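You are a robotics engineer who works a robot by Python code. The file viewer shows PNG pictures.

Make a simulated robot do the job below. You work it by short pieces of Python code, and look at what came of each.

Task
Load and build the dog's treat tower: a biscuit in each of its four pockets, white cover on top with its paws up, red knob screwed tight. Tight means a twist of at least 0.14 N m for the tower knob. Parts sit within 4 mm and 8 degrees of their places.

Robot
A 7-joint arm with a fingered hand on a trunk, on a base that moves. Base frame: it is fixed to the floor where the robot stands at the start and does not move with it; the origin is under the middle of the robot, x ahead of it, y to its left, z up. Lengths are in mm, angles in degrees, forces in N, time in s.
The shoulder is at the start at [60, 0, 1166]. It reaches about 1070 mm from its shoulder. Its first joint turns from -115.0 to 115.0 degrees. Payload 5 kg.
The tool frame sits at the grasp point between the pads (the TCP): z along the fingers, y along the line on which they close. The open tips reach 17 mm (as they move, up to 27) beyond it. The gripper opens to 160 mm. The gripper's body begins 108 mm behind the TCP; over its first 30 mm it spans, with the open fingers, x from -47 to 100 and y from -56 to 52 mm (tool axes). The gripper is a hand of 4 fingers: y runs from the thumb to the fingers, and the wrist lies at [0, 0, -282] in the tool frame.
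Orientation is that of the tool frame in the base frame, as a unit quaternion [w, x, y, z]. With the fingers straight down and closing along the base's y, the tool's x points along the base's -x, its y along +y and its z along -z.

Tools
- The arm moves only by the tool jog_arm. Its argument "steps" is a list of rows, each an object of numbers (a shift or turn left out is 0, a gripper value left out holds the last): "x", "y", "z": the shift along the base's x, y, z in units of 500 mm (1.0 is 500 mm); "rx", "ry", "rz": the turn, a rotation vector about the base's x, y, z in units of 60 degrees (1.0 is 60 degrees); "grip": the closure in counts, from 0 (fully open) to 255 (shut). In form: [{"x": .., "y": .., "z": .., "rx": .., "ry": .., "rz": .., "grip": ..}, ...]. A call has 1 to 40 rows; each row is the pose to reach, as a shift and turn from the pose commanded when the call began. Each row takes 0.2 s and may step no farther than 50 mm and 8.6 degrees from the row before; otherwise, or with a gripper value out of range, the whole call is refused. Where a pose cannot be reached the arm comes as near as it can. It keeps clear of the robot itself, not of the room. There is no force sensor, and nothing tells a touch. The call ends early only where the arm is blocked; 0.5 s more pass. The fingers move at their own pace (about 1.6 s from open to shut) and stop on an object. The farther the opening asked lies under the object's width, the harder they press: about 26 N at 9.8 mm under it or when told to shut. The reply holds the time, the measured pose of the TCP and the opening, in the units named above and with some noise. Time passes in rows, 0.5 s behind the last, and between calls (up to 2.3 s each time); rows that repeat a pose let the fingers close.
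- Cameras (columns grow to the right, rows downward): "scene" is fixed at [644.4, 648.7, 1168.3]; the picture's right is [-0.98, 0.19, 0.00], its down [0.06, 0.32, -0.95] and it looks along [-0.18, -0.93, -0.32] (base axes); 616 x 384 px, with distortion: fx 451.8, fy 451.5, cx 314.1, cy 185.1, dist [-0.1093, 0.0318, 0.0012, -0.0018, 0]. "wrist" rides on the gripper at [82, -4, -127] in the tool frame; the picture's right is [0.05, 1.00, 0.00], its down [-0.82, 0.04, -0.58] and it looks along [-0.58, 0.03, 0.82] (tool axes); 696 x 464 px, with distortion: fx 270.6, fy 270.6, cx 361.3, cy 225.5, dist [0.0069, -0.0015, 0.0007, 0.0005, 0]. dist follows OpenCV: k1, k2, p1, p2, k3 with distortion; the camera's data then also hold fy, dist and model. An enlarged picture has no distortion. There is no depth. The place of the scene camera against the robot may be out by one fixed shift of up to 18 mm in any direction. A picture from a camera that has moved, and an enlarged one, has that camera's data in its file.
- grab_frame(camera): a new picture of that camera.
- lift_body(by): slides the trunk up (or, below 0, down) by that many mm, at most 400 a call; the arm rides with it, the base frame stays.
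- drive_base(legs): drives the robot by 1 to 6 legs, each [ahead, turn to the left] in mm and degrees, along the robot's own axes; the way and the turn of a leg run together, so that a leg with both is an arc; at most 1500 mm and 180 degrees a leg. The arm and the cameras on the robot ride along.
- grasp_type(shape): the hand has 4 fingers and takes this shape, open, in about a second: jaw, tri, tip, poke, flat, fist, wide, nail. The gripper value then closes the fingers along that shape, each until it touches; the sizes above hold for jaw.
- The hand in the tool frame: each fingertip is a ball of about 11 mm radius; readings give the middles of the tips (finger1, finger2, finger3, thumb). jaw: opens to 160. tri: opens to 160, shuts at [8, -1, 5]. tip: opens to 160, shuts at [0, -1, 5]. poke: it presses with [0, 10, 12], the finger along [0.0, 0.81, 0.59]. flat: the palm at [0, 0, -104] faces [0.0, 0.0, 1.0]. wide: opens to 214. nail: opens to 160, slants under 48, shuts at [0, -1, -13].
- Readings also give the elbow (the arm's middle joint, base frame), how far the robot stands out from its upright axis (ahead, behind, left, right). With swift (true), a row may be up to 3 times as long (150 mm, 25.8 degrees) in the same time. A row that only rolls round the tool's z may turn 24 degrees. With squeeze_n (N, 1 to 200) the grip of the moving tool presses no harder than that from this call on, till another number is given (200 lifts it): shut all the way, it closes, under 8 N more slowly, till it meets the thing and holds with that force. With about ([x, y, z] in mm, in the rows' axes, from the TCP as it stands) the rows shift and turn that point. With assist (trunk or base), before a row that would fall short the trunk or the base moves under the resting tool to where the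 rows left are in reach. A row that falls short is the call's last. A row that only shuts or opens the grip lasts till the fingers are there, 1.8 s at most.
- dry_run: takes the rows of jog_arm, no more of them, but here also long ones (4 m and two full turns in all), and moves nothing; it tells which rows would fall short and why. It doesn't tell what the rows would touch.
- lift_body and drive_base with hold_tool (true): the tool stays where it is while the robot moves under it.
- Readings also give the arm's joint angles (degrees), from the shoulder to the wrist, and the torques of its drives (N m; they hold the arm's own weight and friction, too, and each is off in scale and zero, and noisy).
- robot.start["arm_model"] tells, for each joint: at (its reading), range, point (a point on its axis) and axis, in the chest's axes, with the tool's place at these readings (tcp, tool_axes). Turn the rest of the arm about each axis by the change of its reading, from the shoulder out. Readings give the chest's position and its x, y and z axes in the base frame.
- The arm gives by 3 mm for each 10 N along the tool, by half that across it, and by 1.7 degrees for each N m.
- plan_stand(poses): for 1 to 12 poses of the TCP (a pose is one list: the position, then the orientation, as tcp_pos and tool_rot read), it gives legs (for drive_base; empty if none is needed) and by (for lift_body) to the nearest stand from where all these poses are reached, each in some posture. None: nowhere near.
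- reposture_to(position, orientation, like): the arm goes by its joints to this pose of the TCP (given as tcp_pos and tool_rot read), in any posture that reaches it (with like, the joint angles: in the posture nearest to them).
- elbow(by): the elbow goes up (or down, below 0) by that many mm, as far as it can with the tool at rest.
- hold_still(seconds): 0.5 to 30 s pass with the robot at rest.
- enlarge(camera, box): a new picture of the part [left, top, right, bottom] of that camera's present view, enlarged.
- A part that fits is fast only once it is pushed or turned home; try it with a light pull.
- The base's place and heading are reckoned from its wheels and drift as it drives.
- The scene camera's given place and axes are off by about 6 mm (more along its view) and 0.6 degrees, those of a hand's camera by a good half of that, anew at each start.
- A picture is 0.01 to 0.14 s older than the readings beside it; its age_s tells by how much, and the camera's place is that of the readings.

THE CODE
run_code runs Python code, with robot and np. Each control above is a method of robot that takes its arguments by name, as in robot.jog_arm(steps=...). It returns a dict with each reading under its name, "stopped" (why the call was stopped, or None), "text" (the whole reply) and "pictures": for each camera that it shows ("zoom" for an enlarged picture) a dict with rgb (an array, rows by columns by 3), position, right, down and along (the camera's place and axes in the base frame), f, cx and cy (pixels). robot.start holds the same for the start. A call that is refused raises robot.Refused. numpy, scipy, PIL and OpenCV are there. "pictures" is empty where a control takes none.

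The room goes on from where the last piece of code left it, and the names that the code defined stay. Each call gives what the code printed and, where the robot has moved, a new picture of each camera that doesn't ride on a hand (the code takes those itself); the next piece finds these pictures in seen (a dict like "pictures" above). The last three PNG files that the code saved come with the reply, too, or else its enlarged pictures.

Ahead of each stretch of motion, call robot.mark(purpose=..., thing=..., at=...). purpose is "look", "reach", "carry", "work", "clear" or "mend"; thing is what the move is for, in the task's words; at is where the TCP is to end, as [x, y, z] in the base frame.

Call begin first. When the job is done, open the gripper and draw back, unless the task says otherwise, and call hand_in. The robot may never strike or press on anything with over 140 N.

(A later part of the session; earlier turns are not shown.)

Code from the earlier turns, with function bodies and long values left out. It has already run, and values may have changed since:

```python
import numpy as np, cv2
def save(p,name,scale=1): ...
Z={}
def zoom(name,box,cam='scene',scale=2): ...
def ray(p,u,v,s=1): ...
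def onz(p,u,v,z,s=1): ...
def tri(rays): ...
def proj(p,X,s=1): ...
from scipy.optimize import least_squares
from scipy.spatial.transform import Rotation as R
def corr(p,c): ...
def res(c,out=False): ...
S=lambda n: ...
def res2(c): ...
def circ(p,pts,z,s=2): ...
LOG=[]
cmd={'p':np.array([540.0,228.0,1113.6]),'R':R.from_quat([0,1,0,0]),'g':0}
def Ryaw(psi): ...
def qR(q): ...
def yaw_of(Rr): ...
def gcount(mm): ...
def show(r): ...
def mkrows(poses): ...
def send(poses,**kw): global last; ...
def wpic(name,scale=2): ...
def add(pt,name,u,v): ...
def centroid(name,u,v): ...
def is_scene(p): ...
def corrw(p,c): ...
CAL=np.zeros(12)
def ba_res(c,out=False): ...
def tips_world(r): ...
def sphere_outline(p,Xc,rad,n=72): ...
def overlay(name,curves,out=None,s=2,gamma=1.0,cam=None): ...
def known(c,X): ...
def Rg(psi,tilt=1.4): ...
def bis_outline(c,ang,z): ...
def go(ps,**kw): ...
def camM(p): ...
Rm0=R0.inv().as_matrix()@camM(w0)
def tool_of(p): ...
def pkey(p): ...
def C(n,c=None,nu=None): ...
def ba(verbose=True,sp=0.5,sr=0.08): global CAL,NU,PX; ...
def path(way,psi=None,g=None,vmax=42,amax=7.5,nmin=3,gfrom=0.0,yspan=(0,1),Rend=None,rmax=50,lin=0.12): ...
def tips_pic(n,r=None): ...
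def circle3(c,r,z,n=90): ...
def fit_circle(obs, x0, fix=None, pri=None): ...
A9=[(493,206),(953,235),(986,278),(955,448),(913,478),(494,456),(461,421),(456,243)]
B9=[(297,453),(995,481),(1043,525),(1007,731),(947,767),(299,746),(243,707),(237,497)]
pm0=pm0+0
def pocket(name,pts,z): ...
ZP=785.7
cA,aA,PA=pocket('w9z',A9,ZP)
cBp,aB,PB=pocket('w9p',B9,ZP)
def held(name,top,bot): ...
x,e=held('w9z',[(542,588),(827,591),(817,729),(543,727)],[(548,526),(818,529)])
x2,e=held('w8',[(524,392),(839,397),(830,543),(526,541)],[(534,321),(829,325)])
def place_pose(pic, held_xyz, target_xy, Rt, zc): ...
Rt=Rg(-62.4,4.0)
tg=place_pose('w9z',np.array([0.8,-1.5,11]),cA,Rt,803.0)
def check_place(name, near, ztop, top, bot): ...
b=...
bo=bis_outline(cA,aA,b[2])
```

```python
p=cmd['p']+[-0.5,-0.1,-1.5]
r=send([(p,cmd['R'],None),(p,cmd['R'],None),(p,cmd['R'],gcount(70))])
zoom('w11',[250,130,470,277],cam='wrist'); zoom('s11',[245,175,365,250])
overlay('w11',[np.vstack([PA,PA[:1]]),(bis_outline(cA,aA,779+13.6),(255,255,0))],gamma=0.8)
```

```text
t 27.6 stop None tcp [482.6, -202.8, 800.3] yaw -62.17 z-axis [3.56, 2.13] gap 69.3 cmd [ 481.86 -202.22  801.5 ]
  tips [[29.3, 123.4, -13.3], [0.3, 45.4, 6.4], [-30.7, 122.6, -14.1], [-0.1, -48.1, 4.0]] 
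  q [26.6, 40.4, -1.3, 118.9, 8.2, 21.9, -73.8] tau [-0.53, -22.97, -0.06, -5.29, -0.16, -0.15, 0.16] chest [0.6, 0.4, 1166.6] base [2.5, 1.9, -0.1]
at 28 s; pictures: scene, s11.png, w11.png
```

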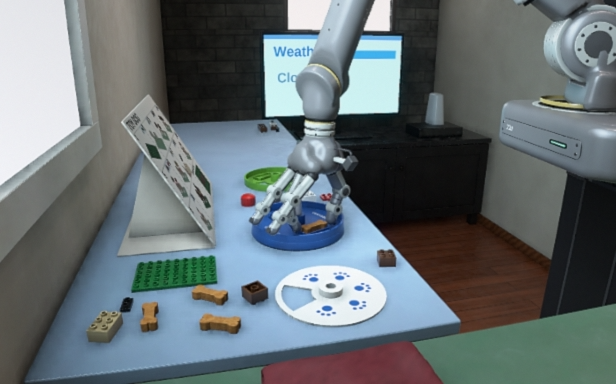

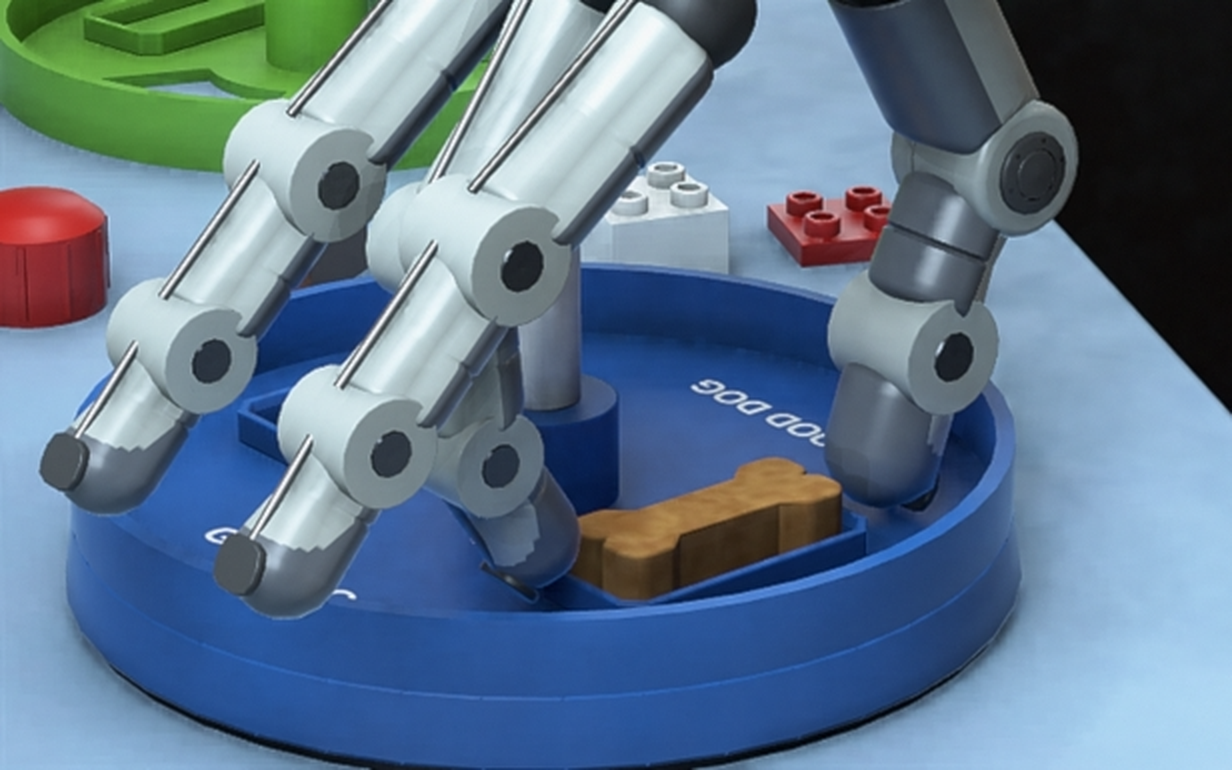

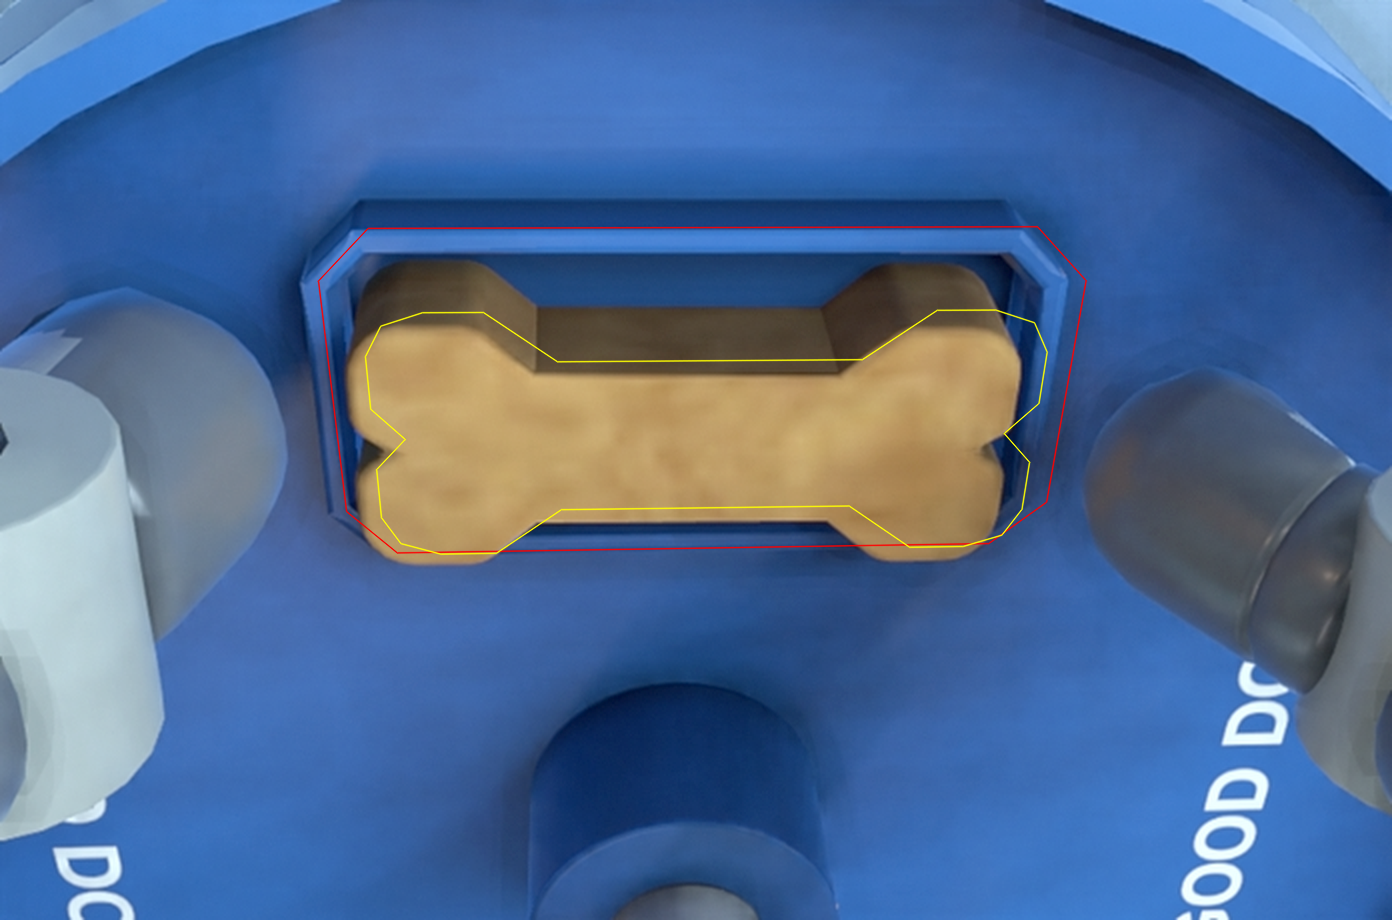

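```python
from scipy.optimize import minimize
from scipy.ndimage import gaussian_filter
ZT=761.3; HB=13.6
def orange(im):
    im=im.astype(float); r,g,b=im[...,0],im[...,1],im[...,2]
    return ((r>b*1.55+4)&(g>b*1.12)&(r>g*1.08)&(r<g*1.75)).astype(np.float32)
def bis_mask(cam,shape,c,ang,z0,ss=2):
    t=proj(cam,bis_outline(c,ang,z0+HB-0.3),ss); b=proj(cam,bis_outline(c,ang,z0+0.3),ss)
    m=np.zeros((shape[0]*ss,shape[1]*ss),np.uint8); I=lambda a:np.round(a*16).astype(np.int32)
    cv2.fillPoly(m,[I(t)],255,cv2.LINE_AA,4); cv2.fillPoly(m,[I(b)],255,cv2.LINE_AA,4)
    for i in range(len(t)-1): cv2.fillConvexPoly(m,I(np.array([t[i],t[i+1],b[i+1],b[i]])),255,cv2.LINE_AA,4)
    return cv2.resize(m,(shape[1],shape[0]),interpolation=cv2.INTER_AREA)/255.
def fit_bis(name,c,ang,z0=None,cam=None):
    z0=ZT if z0 is None else z0; cam=cam or C(name); M=orange(Z[name]['rgb']); x=np.array([c[0],c[1],ang],float)
    for sg,dil in((5,61),(1.2,17)):
        roi=cv2.dilate((bis_mask(cam,M.shape,x[:2],x[2],z0)>0.5).astype(np.uint8),np.ones((dil,dil),np.uint8))
        Mm=cv2.GaussianBlur(M*roi,(0,0),sg)
        f=lambda x:((cv2.GaussianBlur(bis_mask(cam,M.shape,x[:2],x[2],z0),(0,0),sg)-Mm)**2).sum()
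        s=minimize(f,x,method='Nelder-Mead',options=dict(initial_simplex=np.vstack([x,x+np.diag([1.5,1.5,3])*sg/3]),xatol=0.03,fatol=0.3)); x=s.x
    return x,round(s.fun/M[roi>0].sum(),3)
for z0 in(779,780,781,782): print(z0,fit_bis('s11',cA,aA,z0))
BI={}
for k,c,a in(('B1',(690,-3),-31),('B2',(674,78),-18),('B3',(780,43),94)):
    o=[fit_bis(n,c,a) for n in('wbis','w1far','bis')]; print(k,o); BI[k]=o[0][0]
print('black',[onz(C('wbis'),*p,766,2)[:2] for p in[(605,716),(702,716),(706,755),(612,756)]])
print('tan',[onz(C('wbis'),*p,780.5,2)[:2] for p in[(772,760),(917,785),(900,855),(767,826)]])
```

```text
779 (array([ 479.84, -209.58,   35.31]), np.float64(0.159))
780 (array([ 480.03, -207.68,   35.11]), np.float64(0.164))
781 (array([ 480.84, -205.25,   36.18]), np.float64(0.168))
782 (array([ 480.89, -203.39,   37.26]), np.float64(0.173))
B1 [(array([691.92,  -4.45, -30.87]), np.float64(0.041)), (array([692.31,  -3.46, -29.84]), np.float64(0.058)), (array([691.43,  -4.49, -31.71]), np.float64(0.013))]
B2 [(array([674.88,  77.46, -19.64]), np.float64(0.038)), (array([675.21,  78.39, -18.52]), np.float64(0.019)), (array([674.34,  77.53, -19.78]), np.float64(0.012))]
B3 [(array([781.1 ,  42.31,  97.05]), np.float64(0.041)), (array([781.42,  43.46,  95.63]), np.float64(0.016)), (array([780.08,  42.51,  96.11]), np.float64(0.021))]
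black [array([815.5 , -16.75]), array([813.44,  17.06]), array([830.57,  15.6 ]), array([833.05, -17.81])]
tan [array([819.99,  44.43]), array([827.92,  93.24]), array([860.39,  84.16]), array([849.74,  38.42])]
at 28 s; pictures: none, as the robot has not moved
```

```python
uA=np.array([np.cos(np.radians(aA)),np.sin(np.radians(aA)),0]); nA=np.array([-uA[1],uA[0],0])
for uv,sg in(((680,534),1),((779,503),-1)):
    x=cA+sg*12.9*uA+7.4*nA; print([ (h,proj(C('s11'),[x[0],x[1],h],2)[0].round(0).tolist()) for h in(792,793,794,795)],uv)
BI={'B1':np.array([691.9,-4.2,-30.9]),'B2':np.array([674.9,77.8,-19.4]),'B3':np.array([781.0,42.8,96.2])}
def grasp_pose(b,flip=False,tilt=0.5,dz=17.2):
    a=b[2]+(180 if flip else 0); u=np.array([np.cos(np.radians(a)),np.sin(np.radians(a))])
    return np.r_[b[:2]+1.2*u,ZT+dz],Rg(a-90,tilt)
tg,Rt=grasp_pose(BI['B3']); print(tg)
robot.mark(purpose='clear',thing='biscuit',at=[484,-196,870])
p0=cmd['p'].copy()
ps=path([[p0[0]+2,p0[1]+3,875],[tg[0]-40,tg[1]-20,860],[tg[0],tg[1],820]],Rend=Rt,g=gcount(72),gfrom=0.3,vmax=42,yspan=(0.15,0.9))
print(len(ps)); 
robot.mark(purpose='reach',thing='biscuit',at=[round(float(x),1) for x in tg])
r=go(ps)
zoom('w12',[250,110,470,257],cam='wrist'); print(tool_of('w12')[0])
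def cam_at(name,p,Rr):
    # camera for the picture, assuming tool pose p,Rr
    q=dict(Z[name]); q['position']=np.array(p)+Rr.apply(pm0); M=Rr.as_matrix()@Rm0; q['right'],q['down'],q['along']=M.T; return corrw(q,CAL[6:12])
b,e=fit_bis('w12',BI['B3'][:2],BI['B3'][2]); print(b,e); print(fit_bis('w12',BI['B3'][:2],BI['B3'][2],cam=cam_at('w12',cmd['p']+[0,0,0.8],cmd['R'])))
overlay('w12',[bis_outline(b[:2],b[2],ZT+HB)])
```

```text
[(792, [684.0, 543.0]), (793, [684.0, 538.0]), (794, [684.0, 534.0]), (795, [684.0, 529.0])] (680, 534)
[(792, [781.0, 511.0]), (793, [781.0, 506.0]), (794, [781.0, 502.0]), (795, [781.0, 497.0])] (779, 503)
[780.87  43.99 778.5 ]
19
t 31.8 stop None tcp [781.4, 43.7, 818.1] yaw 6.19 z-axis [-0.49, 0.55] gap 71.3 cmd [780.87  43.99 820.  ]
  tips [[29.7, 125.2, -15.8], [-0.1, 46.1, 6.4], [-29.3, 123.8, -14.2], [-0.1, -48.1, 4.0]] 
  q [0.7, 67.4, 8.2, 55.6, -26.9, 68.0, -107.9] tau [0.76, -34.99, 3.17, -11.1, -0.03, -0.28, 0.15] chest [0.7, 0.4, 1166.6] base [2.5, 1.9, -0.1]
[781.05  42.21 820.26]
[780.66  42.75  95.78] 0.012
(array([781.1 ,  44.44,  95.98]), np.float64(0.009))
at 32 s; pictures: scene, w12.png
```

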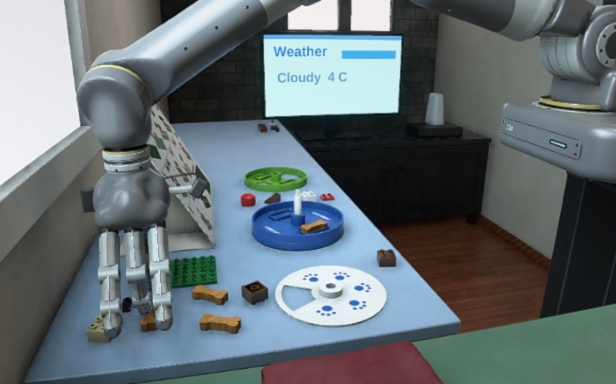

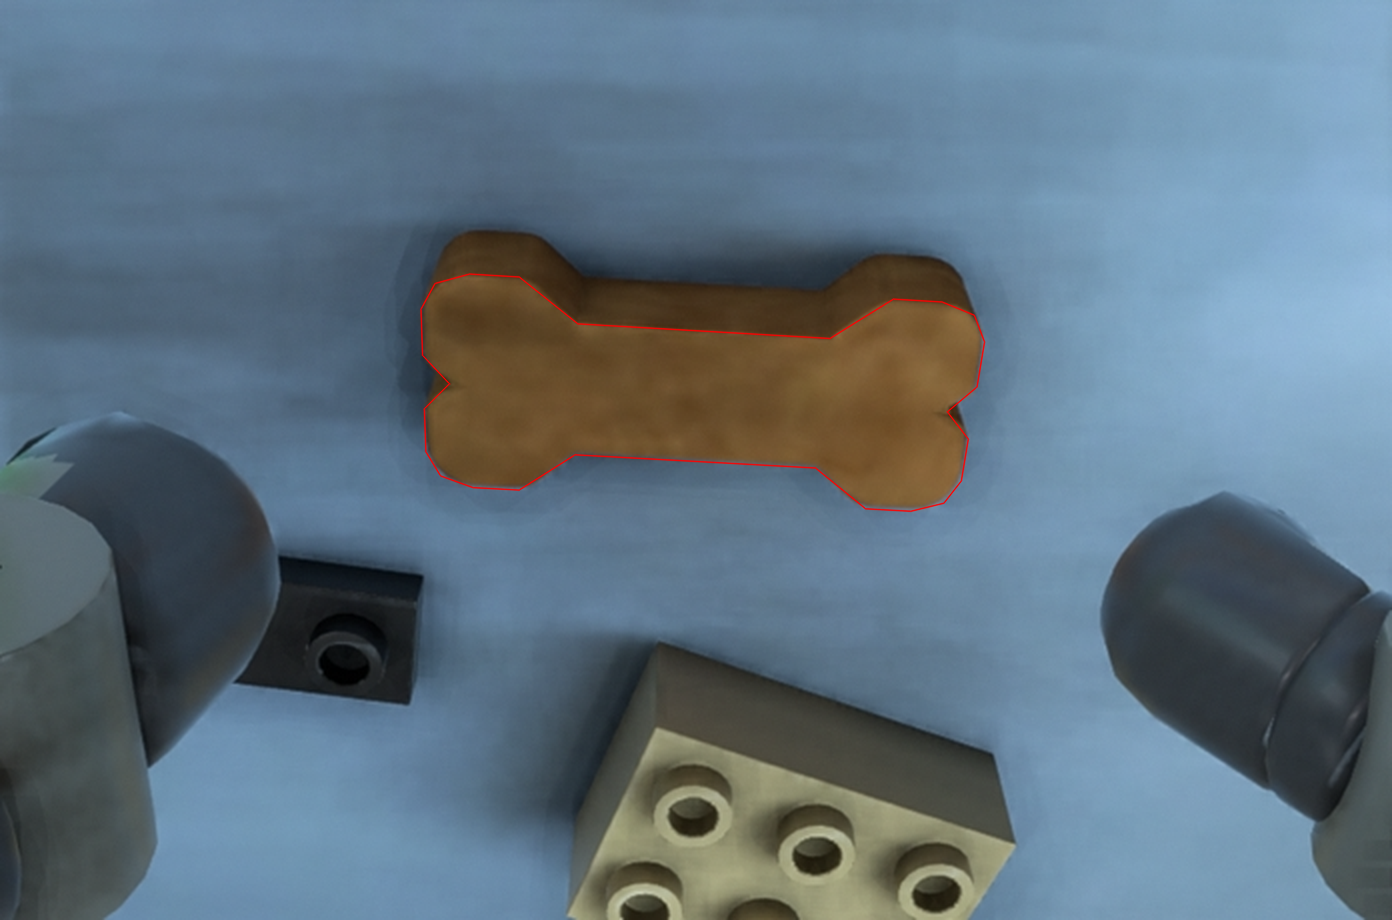

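```python
tg=np.array([780.7,45.5,778.5]); Rt=Rg(5.8,0.5)
robot.mark(purpose='reach',thing='biscuit',at=tg.tolist())
ps=path([tg],Rend=Rt,vmax=13); ps+=[(tg,Rt,None),(tg,Rt,gcount(45))]
r=go(ps,squeeze_n=15)
zoom('w13',[250,130,470,277],cam='wrist'); print(tool_of('w13')[0])
```

```text
t 34.4 stop None tcp [780.6, 46.0, 778.2] yaw 5.61 z-axis [-0.49, 0.55] gap 53.2 cmd [780.7  45.5 778.5]
  tips [[30.1, 109.3, -3.2], [0.0, 36.9, 6.5], [-29.8, 110.4, -3.0], [0.6, -39.0, 3.7]] 
  q [0.3, 71.6, 8.1, 53.6, -26.5, 65.3, -106.2] tau [-0.22, -34.59, 2.59, -9.41, 0.02, -0.1, 0.16] chest [0.6, 0.4, 1166.6] base [2.5, 1.9, -0.1]
[781.36  44.78 779.5 ]
at 34 s; pictures: scene, w13.png
```

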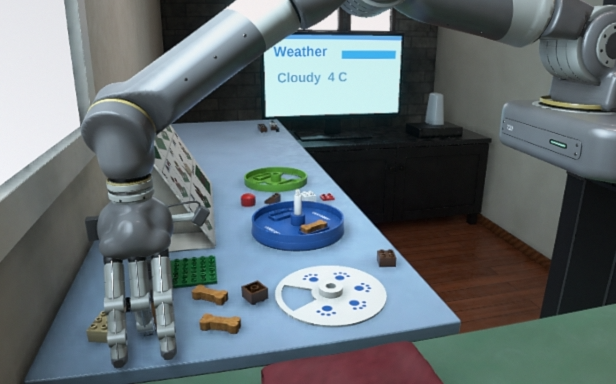

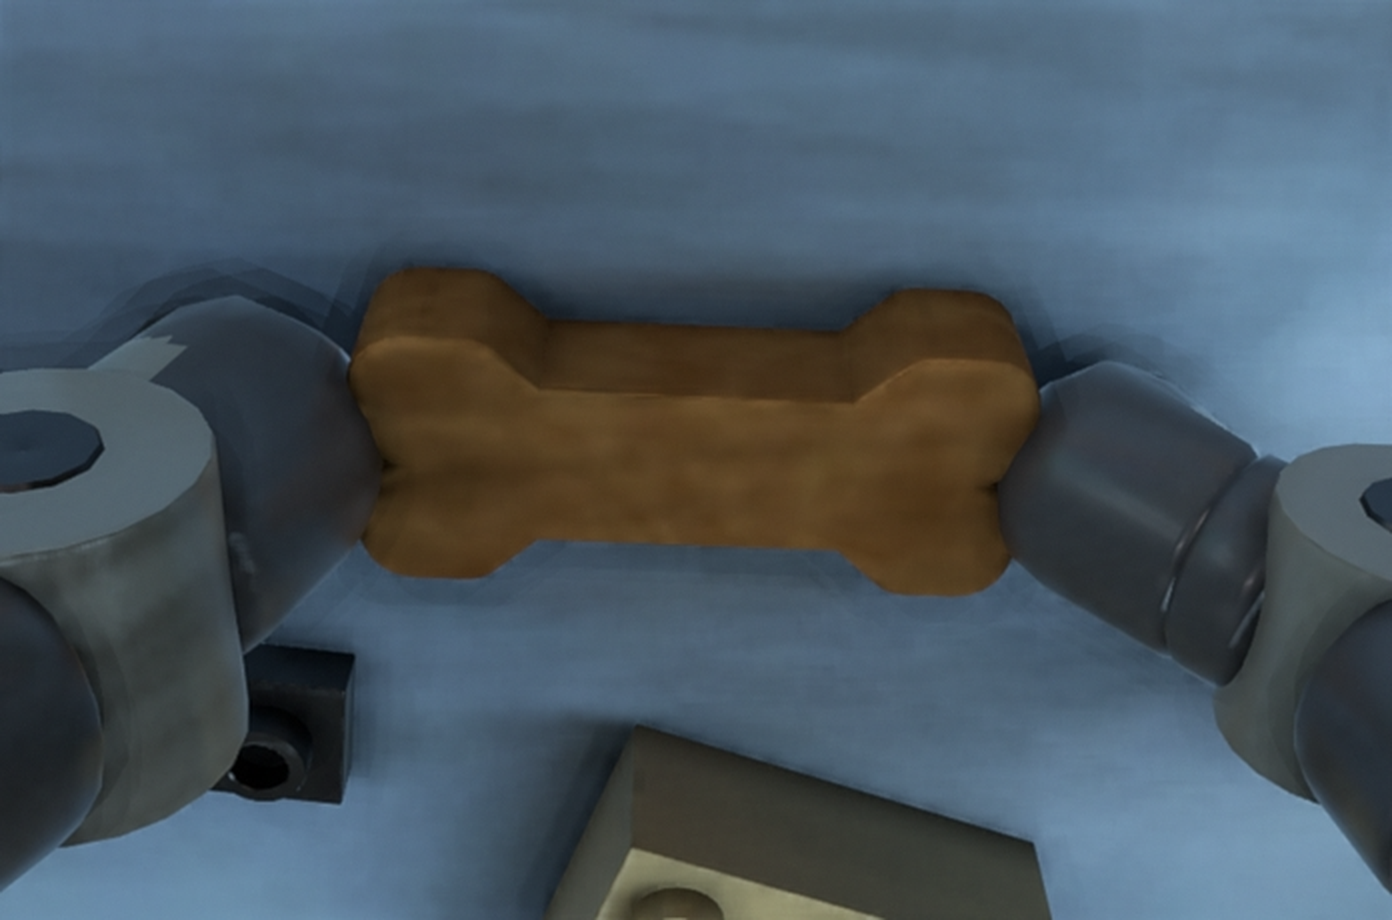

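```python
x,e=held('w13',[(540,389),(856,403),(837,550),(537,540)],[(548,319),(841,331)]); print(x)
psi=aB-90+x[5]; Rt=Rg(psi,3.0)
tg=np.r_[cBp[:2],0]-Rt.apply([0.6,x[1],11])-np.array([0.2,0,0]); tg[2]=808; print(tg,psi)
robot.mark(purpose='carry',thing='biscuit',at=[round(float(tg[0]),1),round(float(tg[1]),1),801.0])
p0=cmd['p'].copy()
ps=path([[p0[0],p0[1],850],[600,-110,893],[tg[0],tg[1],893],tg],Rend=Rt,vmax=40,yspan=(0.1,0.68),rmax=35)
print(len(ps)); r=go(ps)
zoom('w14',[250,130,470,277],cam='wrist'); print(tool_of('w14')[0]); zoom('s14',[245,175,365,250])
```

```text
[ 1.15 -0.19  2.73  1.57 -1.02  0.09]
[ 534.61 -297.    808.  ] -60.455218932129334
23
t 39.4 stop None tcp [535.2, -298.0, 808.6] yaw -60.58 z-axis [2.43, 1.9] gap 53.2 cmd [ 534.61 -297.    808.  ]
  tips [[30.4, 99.9, 2.7], [0.0, 36.9, 6.5], [-30.3, 98.8, 2.7], [0.6, -39.0, 3.7]] 
  q [30.7, 47.3, -3.6, 100.4, 1.1, 36.8, -81.0] tau [0.64, -27.69, -0.03, -6.46, 0.01, -0.17, 0.13] chest [0.6, 0.3, 1166.3] base [2.5, 1.9, -0.1]
[ 534.78 -297.15  808.59]
at 39 s; pictures: scene, w14.png, s14.png
```

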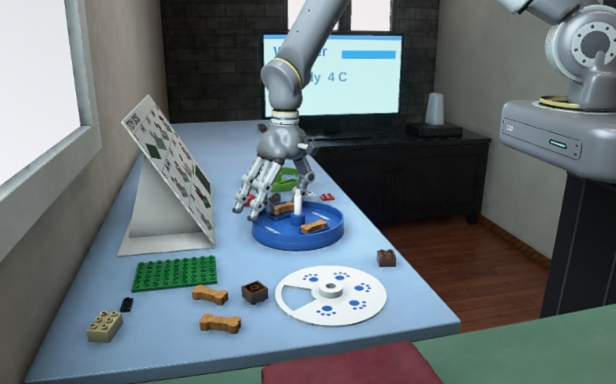

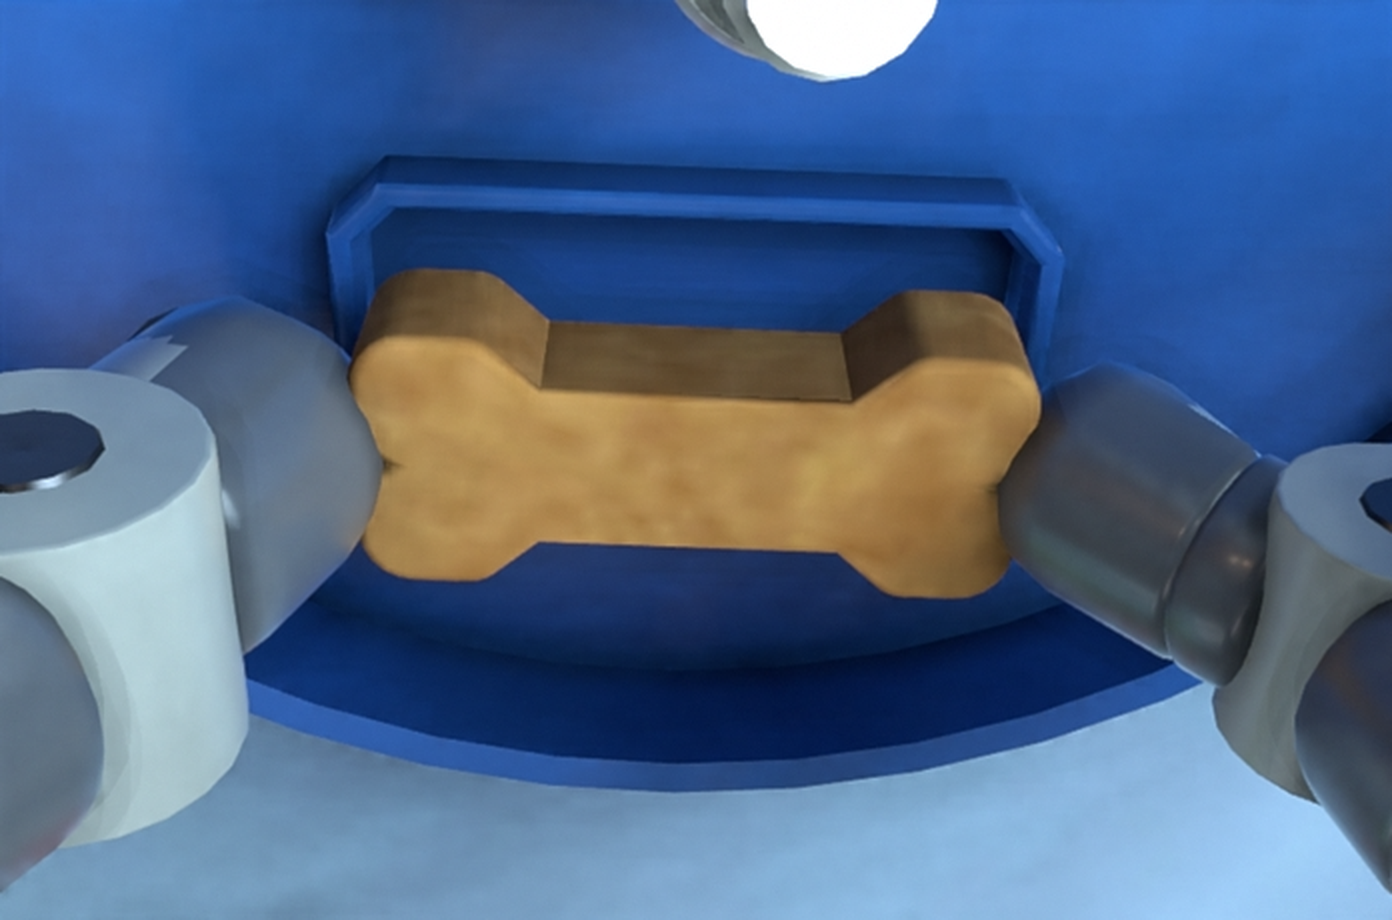

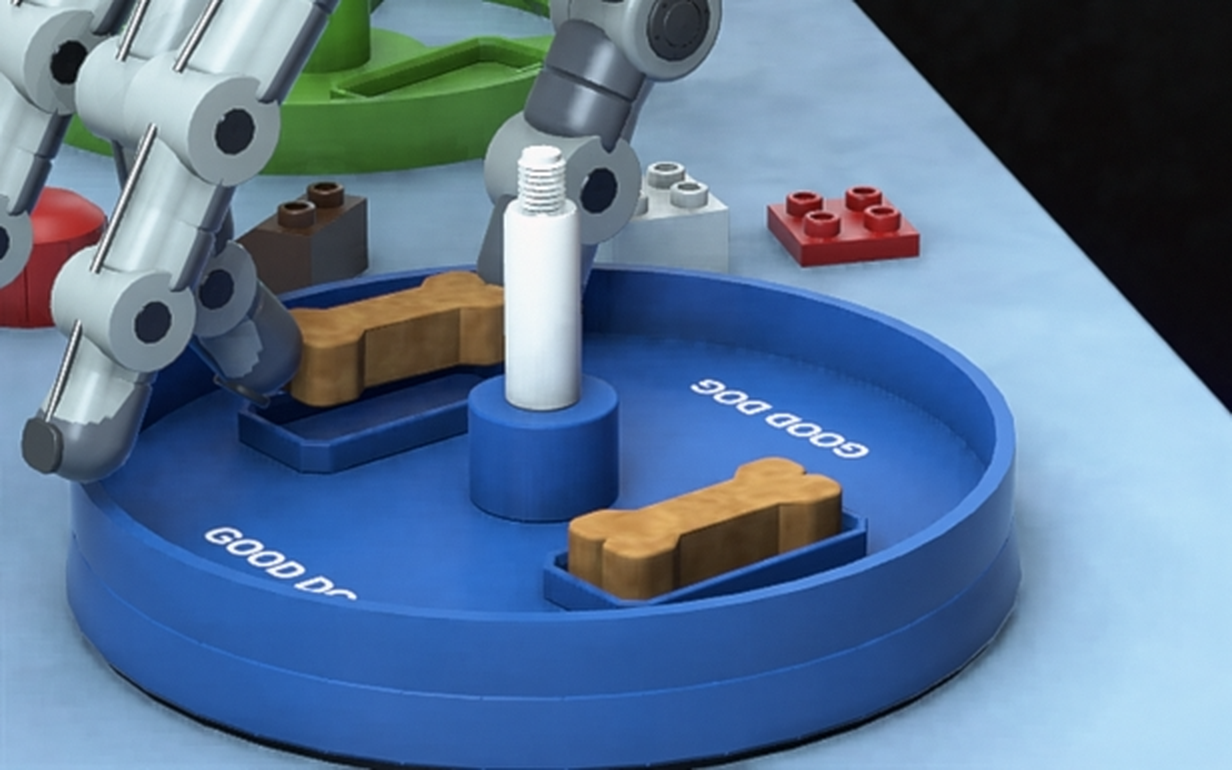

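```python
c,b=check_place('w14',[(327,233),(379,181),(1019,205),(1063,257)],ZP,[(540,389),(852,401),(837,552),(537,542)],[(549,321),(841,334)])
print(tips_pic('w14'))
```

```text
pocket [ 534.83 -295.5   785.7 ] 29.477099243575736 len 66.56797961061905
held [ 0.94 -0.27  3.05  0.8  -2.32 -0.42] 
biscuit bottom [ 534.9  -296.5   791.95] 29.8093631836518 off along, toward camera -0.43406268213576366 -0.9108995353354609
[[ 606.86 -221.61  811.45]
 [ 567.16 -278.85  804.07]
 [ 635.73 -275.02  810.96]
 [ 500.71 -315.63  802.81]]
at 39 s; pictures: none, as the robot has not moved
```

```python
tg=cmd['p']+0.4*uA+0.5*nA; tg[2]=800.9; Rt=Rg(psi-0.3,3.0)
ps=path([tg],Rend=Rt,vmax=5); ps+=[(tg,Rt,None),(tg,Rt,gcount(70))]
r=go(ps)
zoom('w15',[250,130,470,277],cam='wrist'); print(tool_of('w15')[0]); zoom('s15',[245,175,365,250])
```

```text
t 41.7 stop None tcp [534.8, -296.5, 801.4] yaw -60.42 z-axis [2.47, 1.74] gap 69.2 cmd [ 534.71 -296.37  800.9 ]
  tips [[29.7, 115.6, -7.5], [0.3, 45.4, 5.8], [-30.2, 121.1, -12.3], [0.1, -47.0, 4.1]] 
  q [30.8, 48.0, -3.4, 100.3, 1.4, 36.0, -80.8] tau [-1.03, -27.89, 0.28, -7.54, -0.12, -0.24, 0.25] chest [0.6, 0.3, 1166.3] base [2.5, 1.9, -0.1]
[ 533.46 -295.96  802.27]
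at 42 s; pictures: scene, w15.png, s15.png
```

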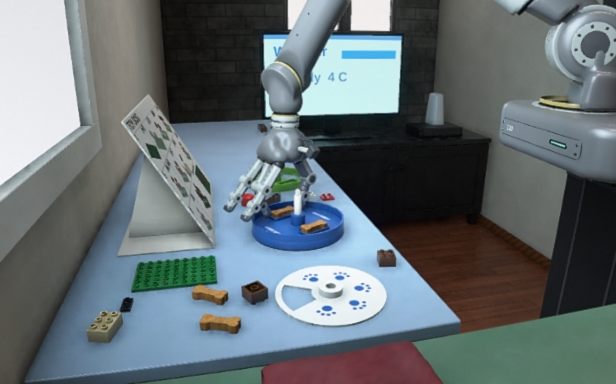

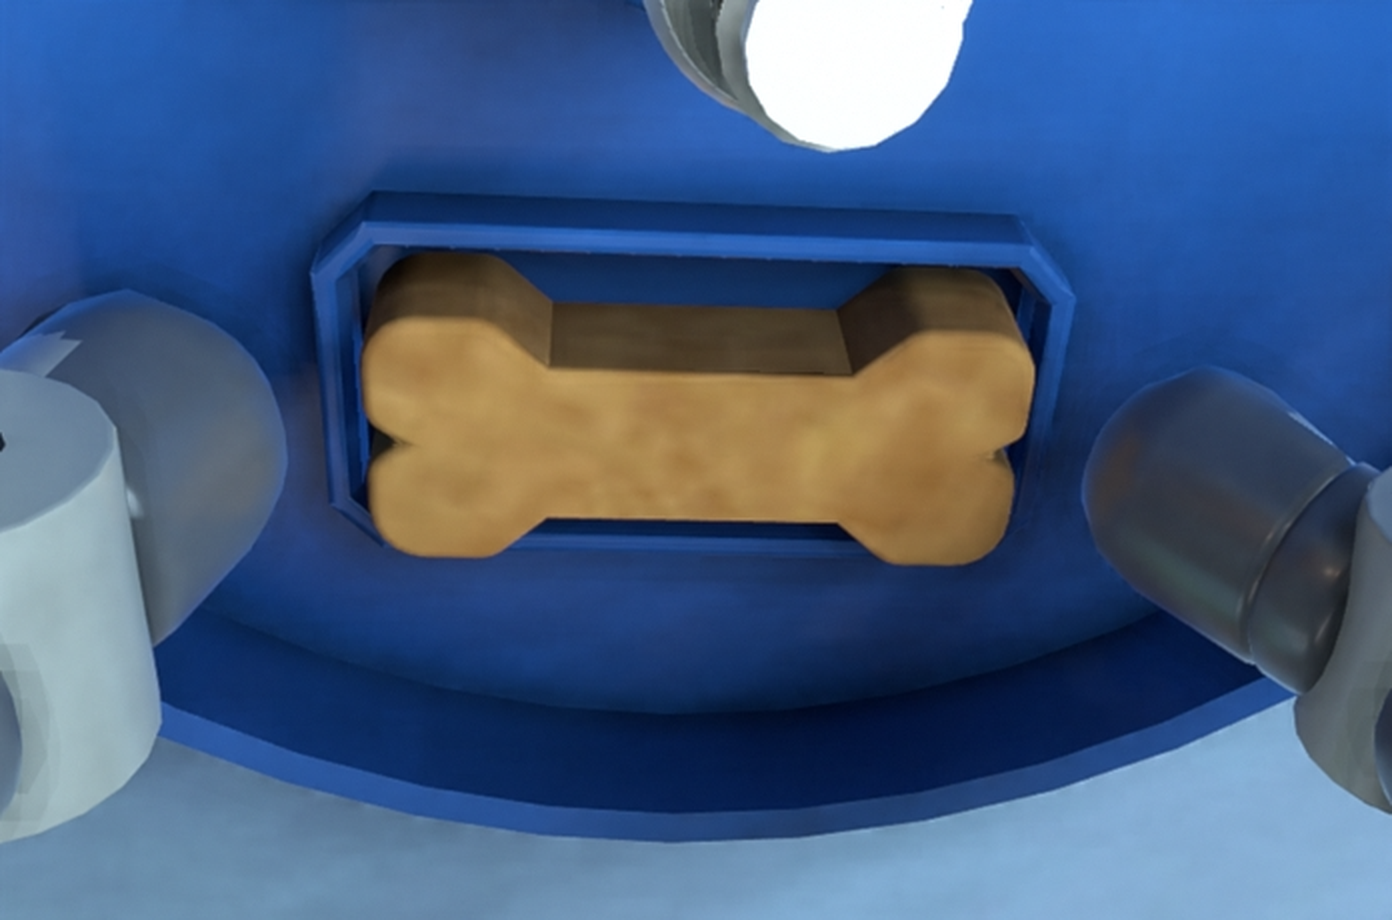

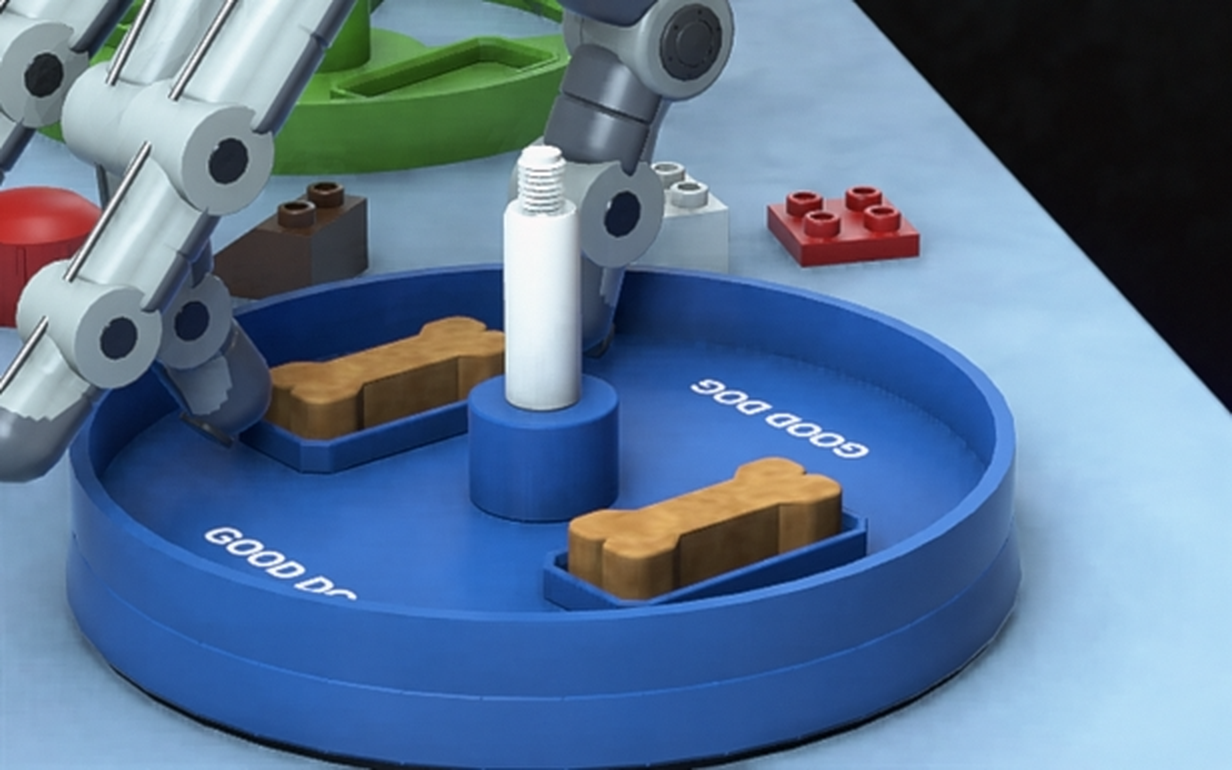

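```python
x,e=fit_circle([('green',[(180,365),(954,340),(566,471),(350,448),(800,440)]),('w9k',[(200,313),(350,340),(500,404),(620,492),(668,555)])],[510,-605,92,ZT],fix={3:ZT}); print('bottom',x,e)
x,e=fit_circle([('green',[(177,285),(954,262),(570,162),(566,388),(350,183),(800,186)]),('w9k',[(300,872),(450,847),(580,800),(660,680),(500,515),(300,437)])],[510,-605,92,780]); print('rim',x,e)
gc=x[:2]
x,e=fit_circle([('green',[(503,246),(629,242),(566,224),(566,263)])],[510,-605,16,788],fix={1:gc[1]}); print('hub top',x,e)
x,e=fit_circle([('green',[(529,243),(602,242),(566,231),(566,254)])],[510,-605,8,788],fix={1:gc[1]}); print('hole',x,e)
x,e=fit_circle([('green',[(505,330),(629,328),(566,349)])],[510,-605,16,765],fix={1:gc[1]}); print('hub foot',x,e)
for z in(771,772): print([onz(C('green'),*p,z,2) for p in[(287,285),(291,271),(467,223),(489,223),(380,303),(355,304)]],[onz(C('green'),*p,z,2) for p in[(582,363),(758,307),(783,305),(855,329)]])
# post radii
x,e=fit_circle([('w9p',[(636,740),(776,745),(706,696),(704,798)])],[508,-249,4,856],fix={3:856}); print('post tip',x,e)
x,e=fit_circle([('w9p',[(616,715),(792,720),(704,656)])],[508,-249,5,853],fix={1:x[1]}); print('thread',x,e)
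x,e=fit_circle([('w9p',[(567,585),(831,585),(700,503)])],[508,-249,7.5,842],fix={1:x[1]}); print('shoulder',x,e)
zoom('sg',[235,160,320,205])
```

```text
bottom [ 517.22 -609.93   92.01  761.3 ] [ 0.27 -0.41  0.19 -1.49 -0.48  1.09  1.11 -0.88 -1.22  0.96  0.03]
rim [ 517.7  -608.38   91.74  780.92] [-0.09  0.15  0.3  -0.09  0.82 -1.06  0.69 -0.91 -0.28  0.63 -1.12  0.71]
hub top [ 517.89 -608.38   15.    787.15] [-0.1  -0.1   0.33  0.35  0.  ]
hole [ 519.66 -608.38   50.1   772.62] [ 0.1   0.13  2.63 -2.86  0.  ]
hub foot [ 518.14 -608.38   14.76  765.58] [-0.  0. -0.  0.]
[array([ 582.39, -638.65,  771.  ]), array([ 580.73, -650.12,  771.  ]), array([ 534.95, -683.84,  771.  ]), array([ 529.54, -682.87,  771.  ]), array([ 561.47, -620.06,  771.  ]), array([ 567.39, -620.3 ,  771.  ])] [array([ 519.24, -565.12,  771.  ]), array([ 473.24, -601.03,  771.  ]), array([ 467.15, -601.57,  771.  ]), array([ 453.23, -579.77,  771.  ])]
[array([ 582.55, -635.37,  772.  ]), array([ 580.89, -646.81,  772.  ]), array([ 535.23, -680.44,  772.  ]), array([ 529.84, -679.48,  772.  ]), array([ 561.69, -616.83,  772.  ]), array([ 567.59, -617.07,  772.  ])] [array([ 519.56, -562.03,  772.  ]), array([ 473.68, -597.84,  772.  ]), array([ 467.61, -598.38,  772.  ]), array([ 453.72, -576.64,  772.  ])]
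post tip [ 508.3  -248.85    4.01  856.  ] [-0.01 -0.01  0.01  0.01  0.  ]
thread [ 508.25 -248.85    5.05  853.89] [-0. -0. -0.  0.]
shoulder [ 508.18 -248.85    8.03  844.17] [-0.  0.  0.  0.]
at 42 s; pictures: sg.png
```

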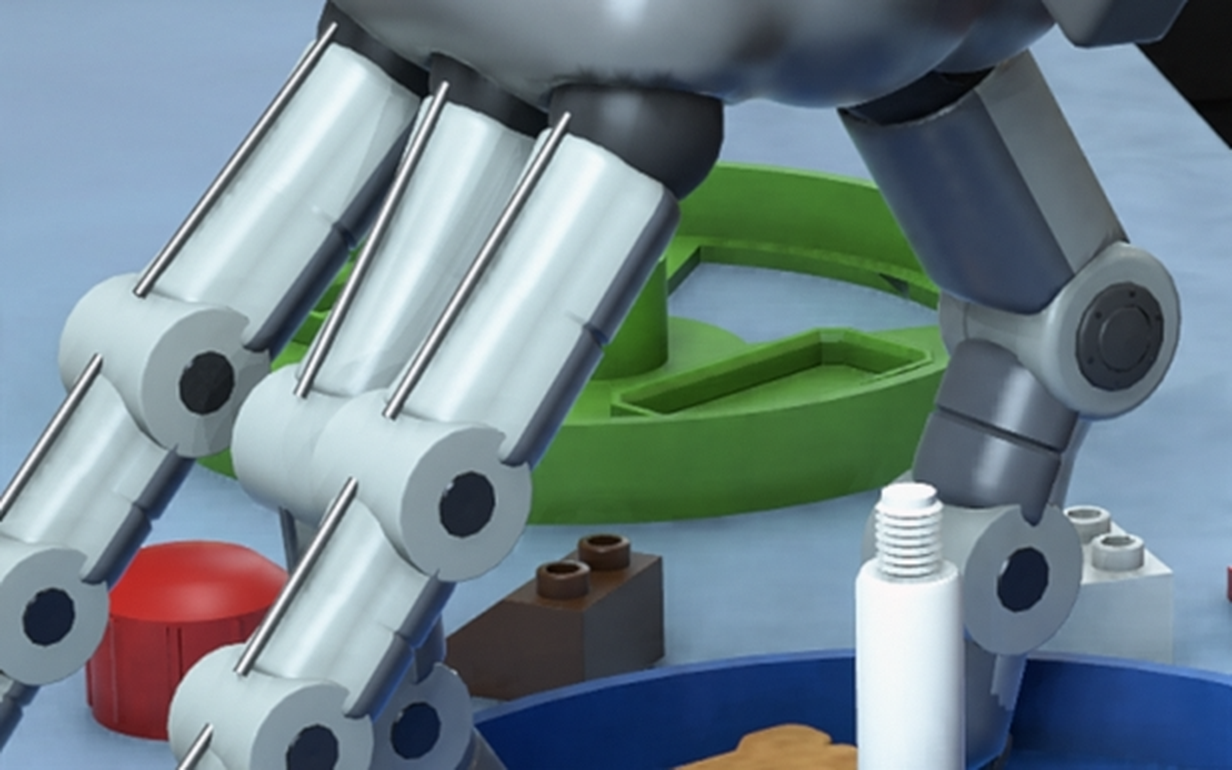

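```python
p0=cmd['p'].copy()
robot.mark(purpose='reach',thing='green tier of the tower',at=[517.7,-608.5,788])
ps=path([[p0[0]+1,p0[1]-2,862],[517.7,-608.5,855]],Rend=Rg(-53,2.0),vmax=42,yspan=(0.2,1),rmax=30)
print(robot.dry_run(steps=mkrows(ps+[(np.array([517.7,-608.5,z]),ps[-1][1],None) for z in(820,788)]))['text'])
r=go(ps)
r=robot.grasp_type(shape='jaw'); show(r); last=r
zoom('w16',[215,70,505,263],cam='wrist'); print(tool_of('w16')[0]); zoom('s16',[245,175,365,250])
```

```text
every row is in reach
fingertips at the last pose, as now bent (base frame): [[592.0, -515.0, 799.0], [554.0, -581.0, 783.0], [632.0, -560.0, 804.0], [480.0, -637.0, 782.0]]
t 44.9 stop None tcp [517.3, -608.6, 854.3] yaw -52.99 z-axis [1.38, 1.74] gap 69.3 cmd [ 517.7 -608.5  855. ]
  tips [[30.7, 122.6, -12.8], [0.3, 45.4, 5.8], [-30.3, 123.7, -14.8], [0.0, -48.2, 4.5]] 
  q [52.5, 73.4, -4.3, 37.5, -17.0, 82.8, -116.9] tau [-0.69, -36.7, 0.1, -10.02, 0.06, -0.23, 0.16] chest [0.5, 0.2, 1166.3] base [2.5, 1.9, -0.1]
t 45.8 stop None tcp [517.6, -608.3, 854.3] yaw -52.99 z-axis [1.48, 1.69] gap 159.8 cmd [ 517.7 -608.5  855. ]
  tips [[29.9, 89.2, 9.1], [-0.4, 90.6, 7.4], [-29.5, 92.0, 5.5], [-1.1, -89.1, 6.1]] 
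  q [52.5, 73.3, -4.3, 37.7, -17.0, 82.7, -116.8] tau [-0.06, -36.06, -0.22, -10.4, -0.1, -0.12, 0.17] chest [0.6, 0.2, 1166.3] base [2.5, 1.9, -0.1]
[ 515.45 -606.92  856.61]
at 46 s; pictures: scene, w16.png, s16.png
```

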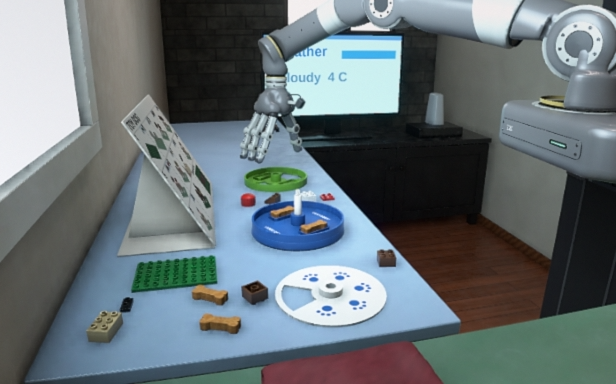

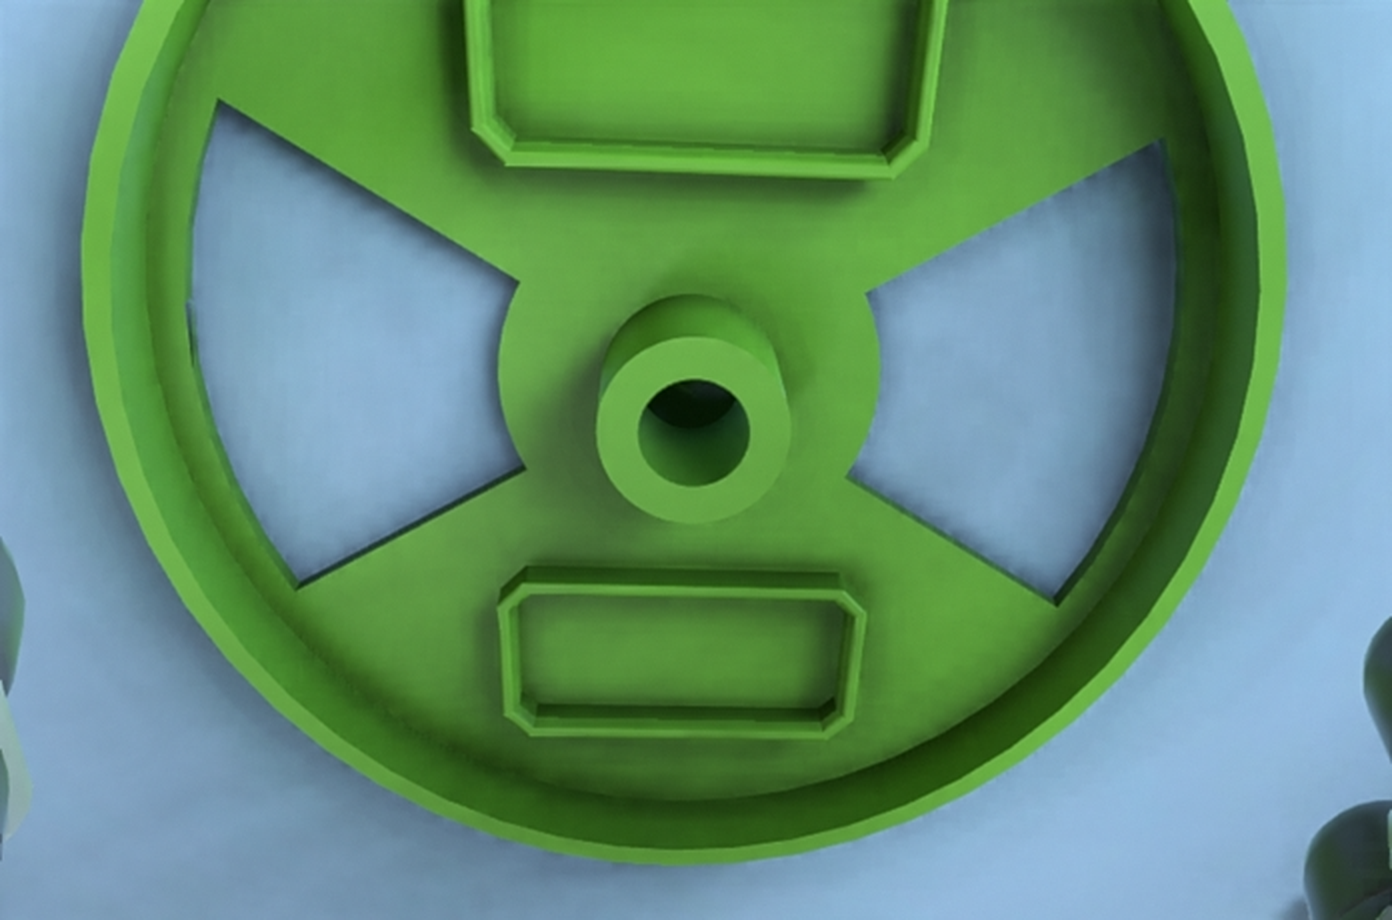

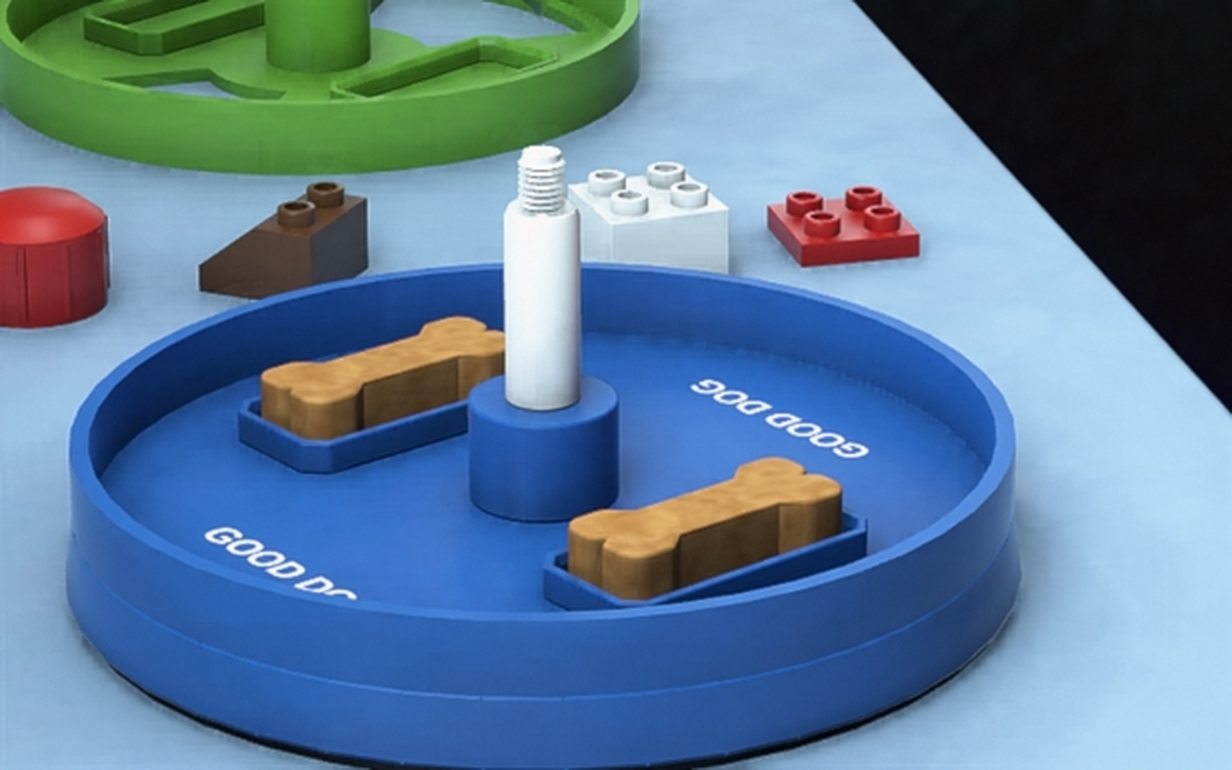

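```python
def camc(name): return cam_at(name,cmd['p']+cmd['R'].apply([0.0,0,0])+[0,0,0.8],cmd['R'])
for lab,cam in(('pic',C('w16')),('cmd',camc('w16'))):
    print(lab)
    print(' hub',circ(cam,[(596,430),(791,432),(694,336),(692,523)],787.2)); print(' hole',circ(cam,[(638,432),(750,433),(694,379),(693,487)],787.2))
    print(' rim',circ(cam,[(82,260),(1287,270),(690,865),(155,0),(1226,0),(230,660),(1130,690)],781))
    Wn=np.array([onz(cam,*p,765.3,2) for p in[(218,99),(1163,139),(1058,606),(297,590),(520,281),(865,292),(847,477),(527,469)]]); print(' windows',Wn[:4].mean(0),Wn[4:].mean(0),np.linalg.norm(Wn-Wn.mean(0),axis=1))
    P=np.array([onz(cam,*p,771.5,2) for p in[(523,582),(842,589),(867,612),(853,720),(828,741),(527,737),(502,714),(497,604)]]); v=P[1]+P[2]+P[3]+P[4]-P[0]-P[5]-P[6]-P[7]
    print(' pocket',P.mean(0),np.degrees(np.arctan2(v[1],v[0])),np.linalg.norm(v)/4,np.linalg.norm((P.mean(0)-Wn.mean(0))[:2]))
    if lab=='cmd': WN=Wn-Wn.mean(0); GP=P
```

```text
pic
 hub (array([ 517.19, -606.2 ]), np.float64(15.0), array([-0.01, -0.01,  0.01,  0.01]))
 hole (array([ 517.31, -606.27]), np.float64(8.7), array([-0.04, -0.04,  0.04,  0.03]))
 rim (array([ 518.69, -606.57]), np.float64(92.3), array([ 0.76, -0.87, -1.28, -0.03, -0.37, -0.17,  1.92]))
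 windows [ 517.31 -606.17  765.3 ] [ 517.23 -606.06  765.3 ] [81.9  81.53 81.82 81.57 32.15 32.   32.32 32.14]
 pocket [ 548.77 -646.79  771.5 ] 37.84409623274097 62.6092483603648 51.44244455582339
cmd
 hub (array([ 519.4, -608.3]), np.float64(15.0), array([-0.04, -0.04,  0.05,  0.04]))
 hole (array([ 519.51, -608.36]), np.float64(8.6), array([-0.05, -0.05,  0.06,  0.05]))
 rim (array([ 521.09, -609.24]), np.float64(92.1), array([ 0.67, -0.93, -1.12, -0.01, -0.23, -0.17,  1.76]))
 windows [ 519.55 -608.64  765.3 ] [ 519.5  -608.43  765.3 ] [81.54 81.12 81.59 81.57 32.   31.95 32.24 32.03]
 pocket [ 551.12 -649.15  771.5 ] 38.03175984767956 62.50963408644879 51.45453393688983
at 46 s; pictures: none, as the robot has not moved
```

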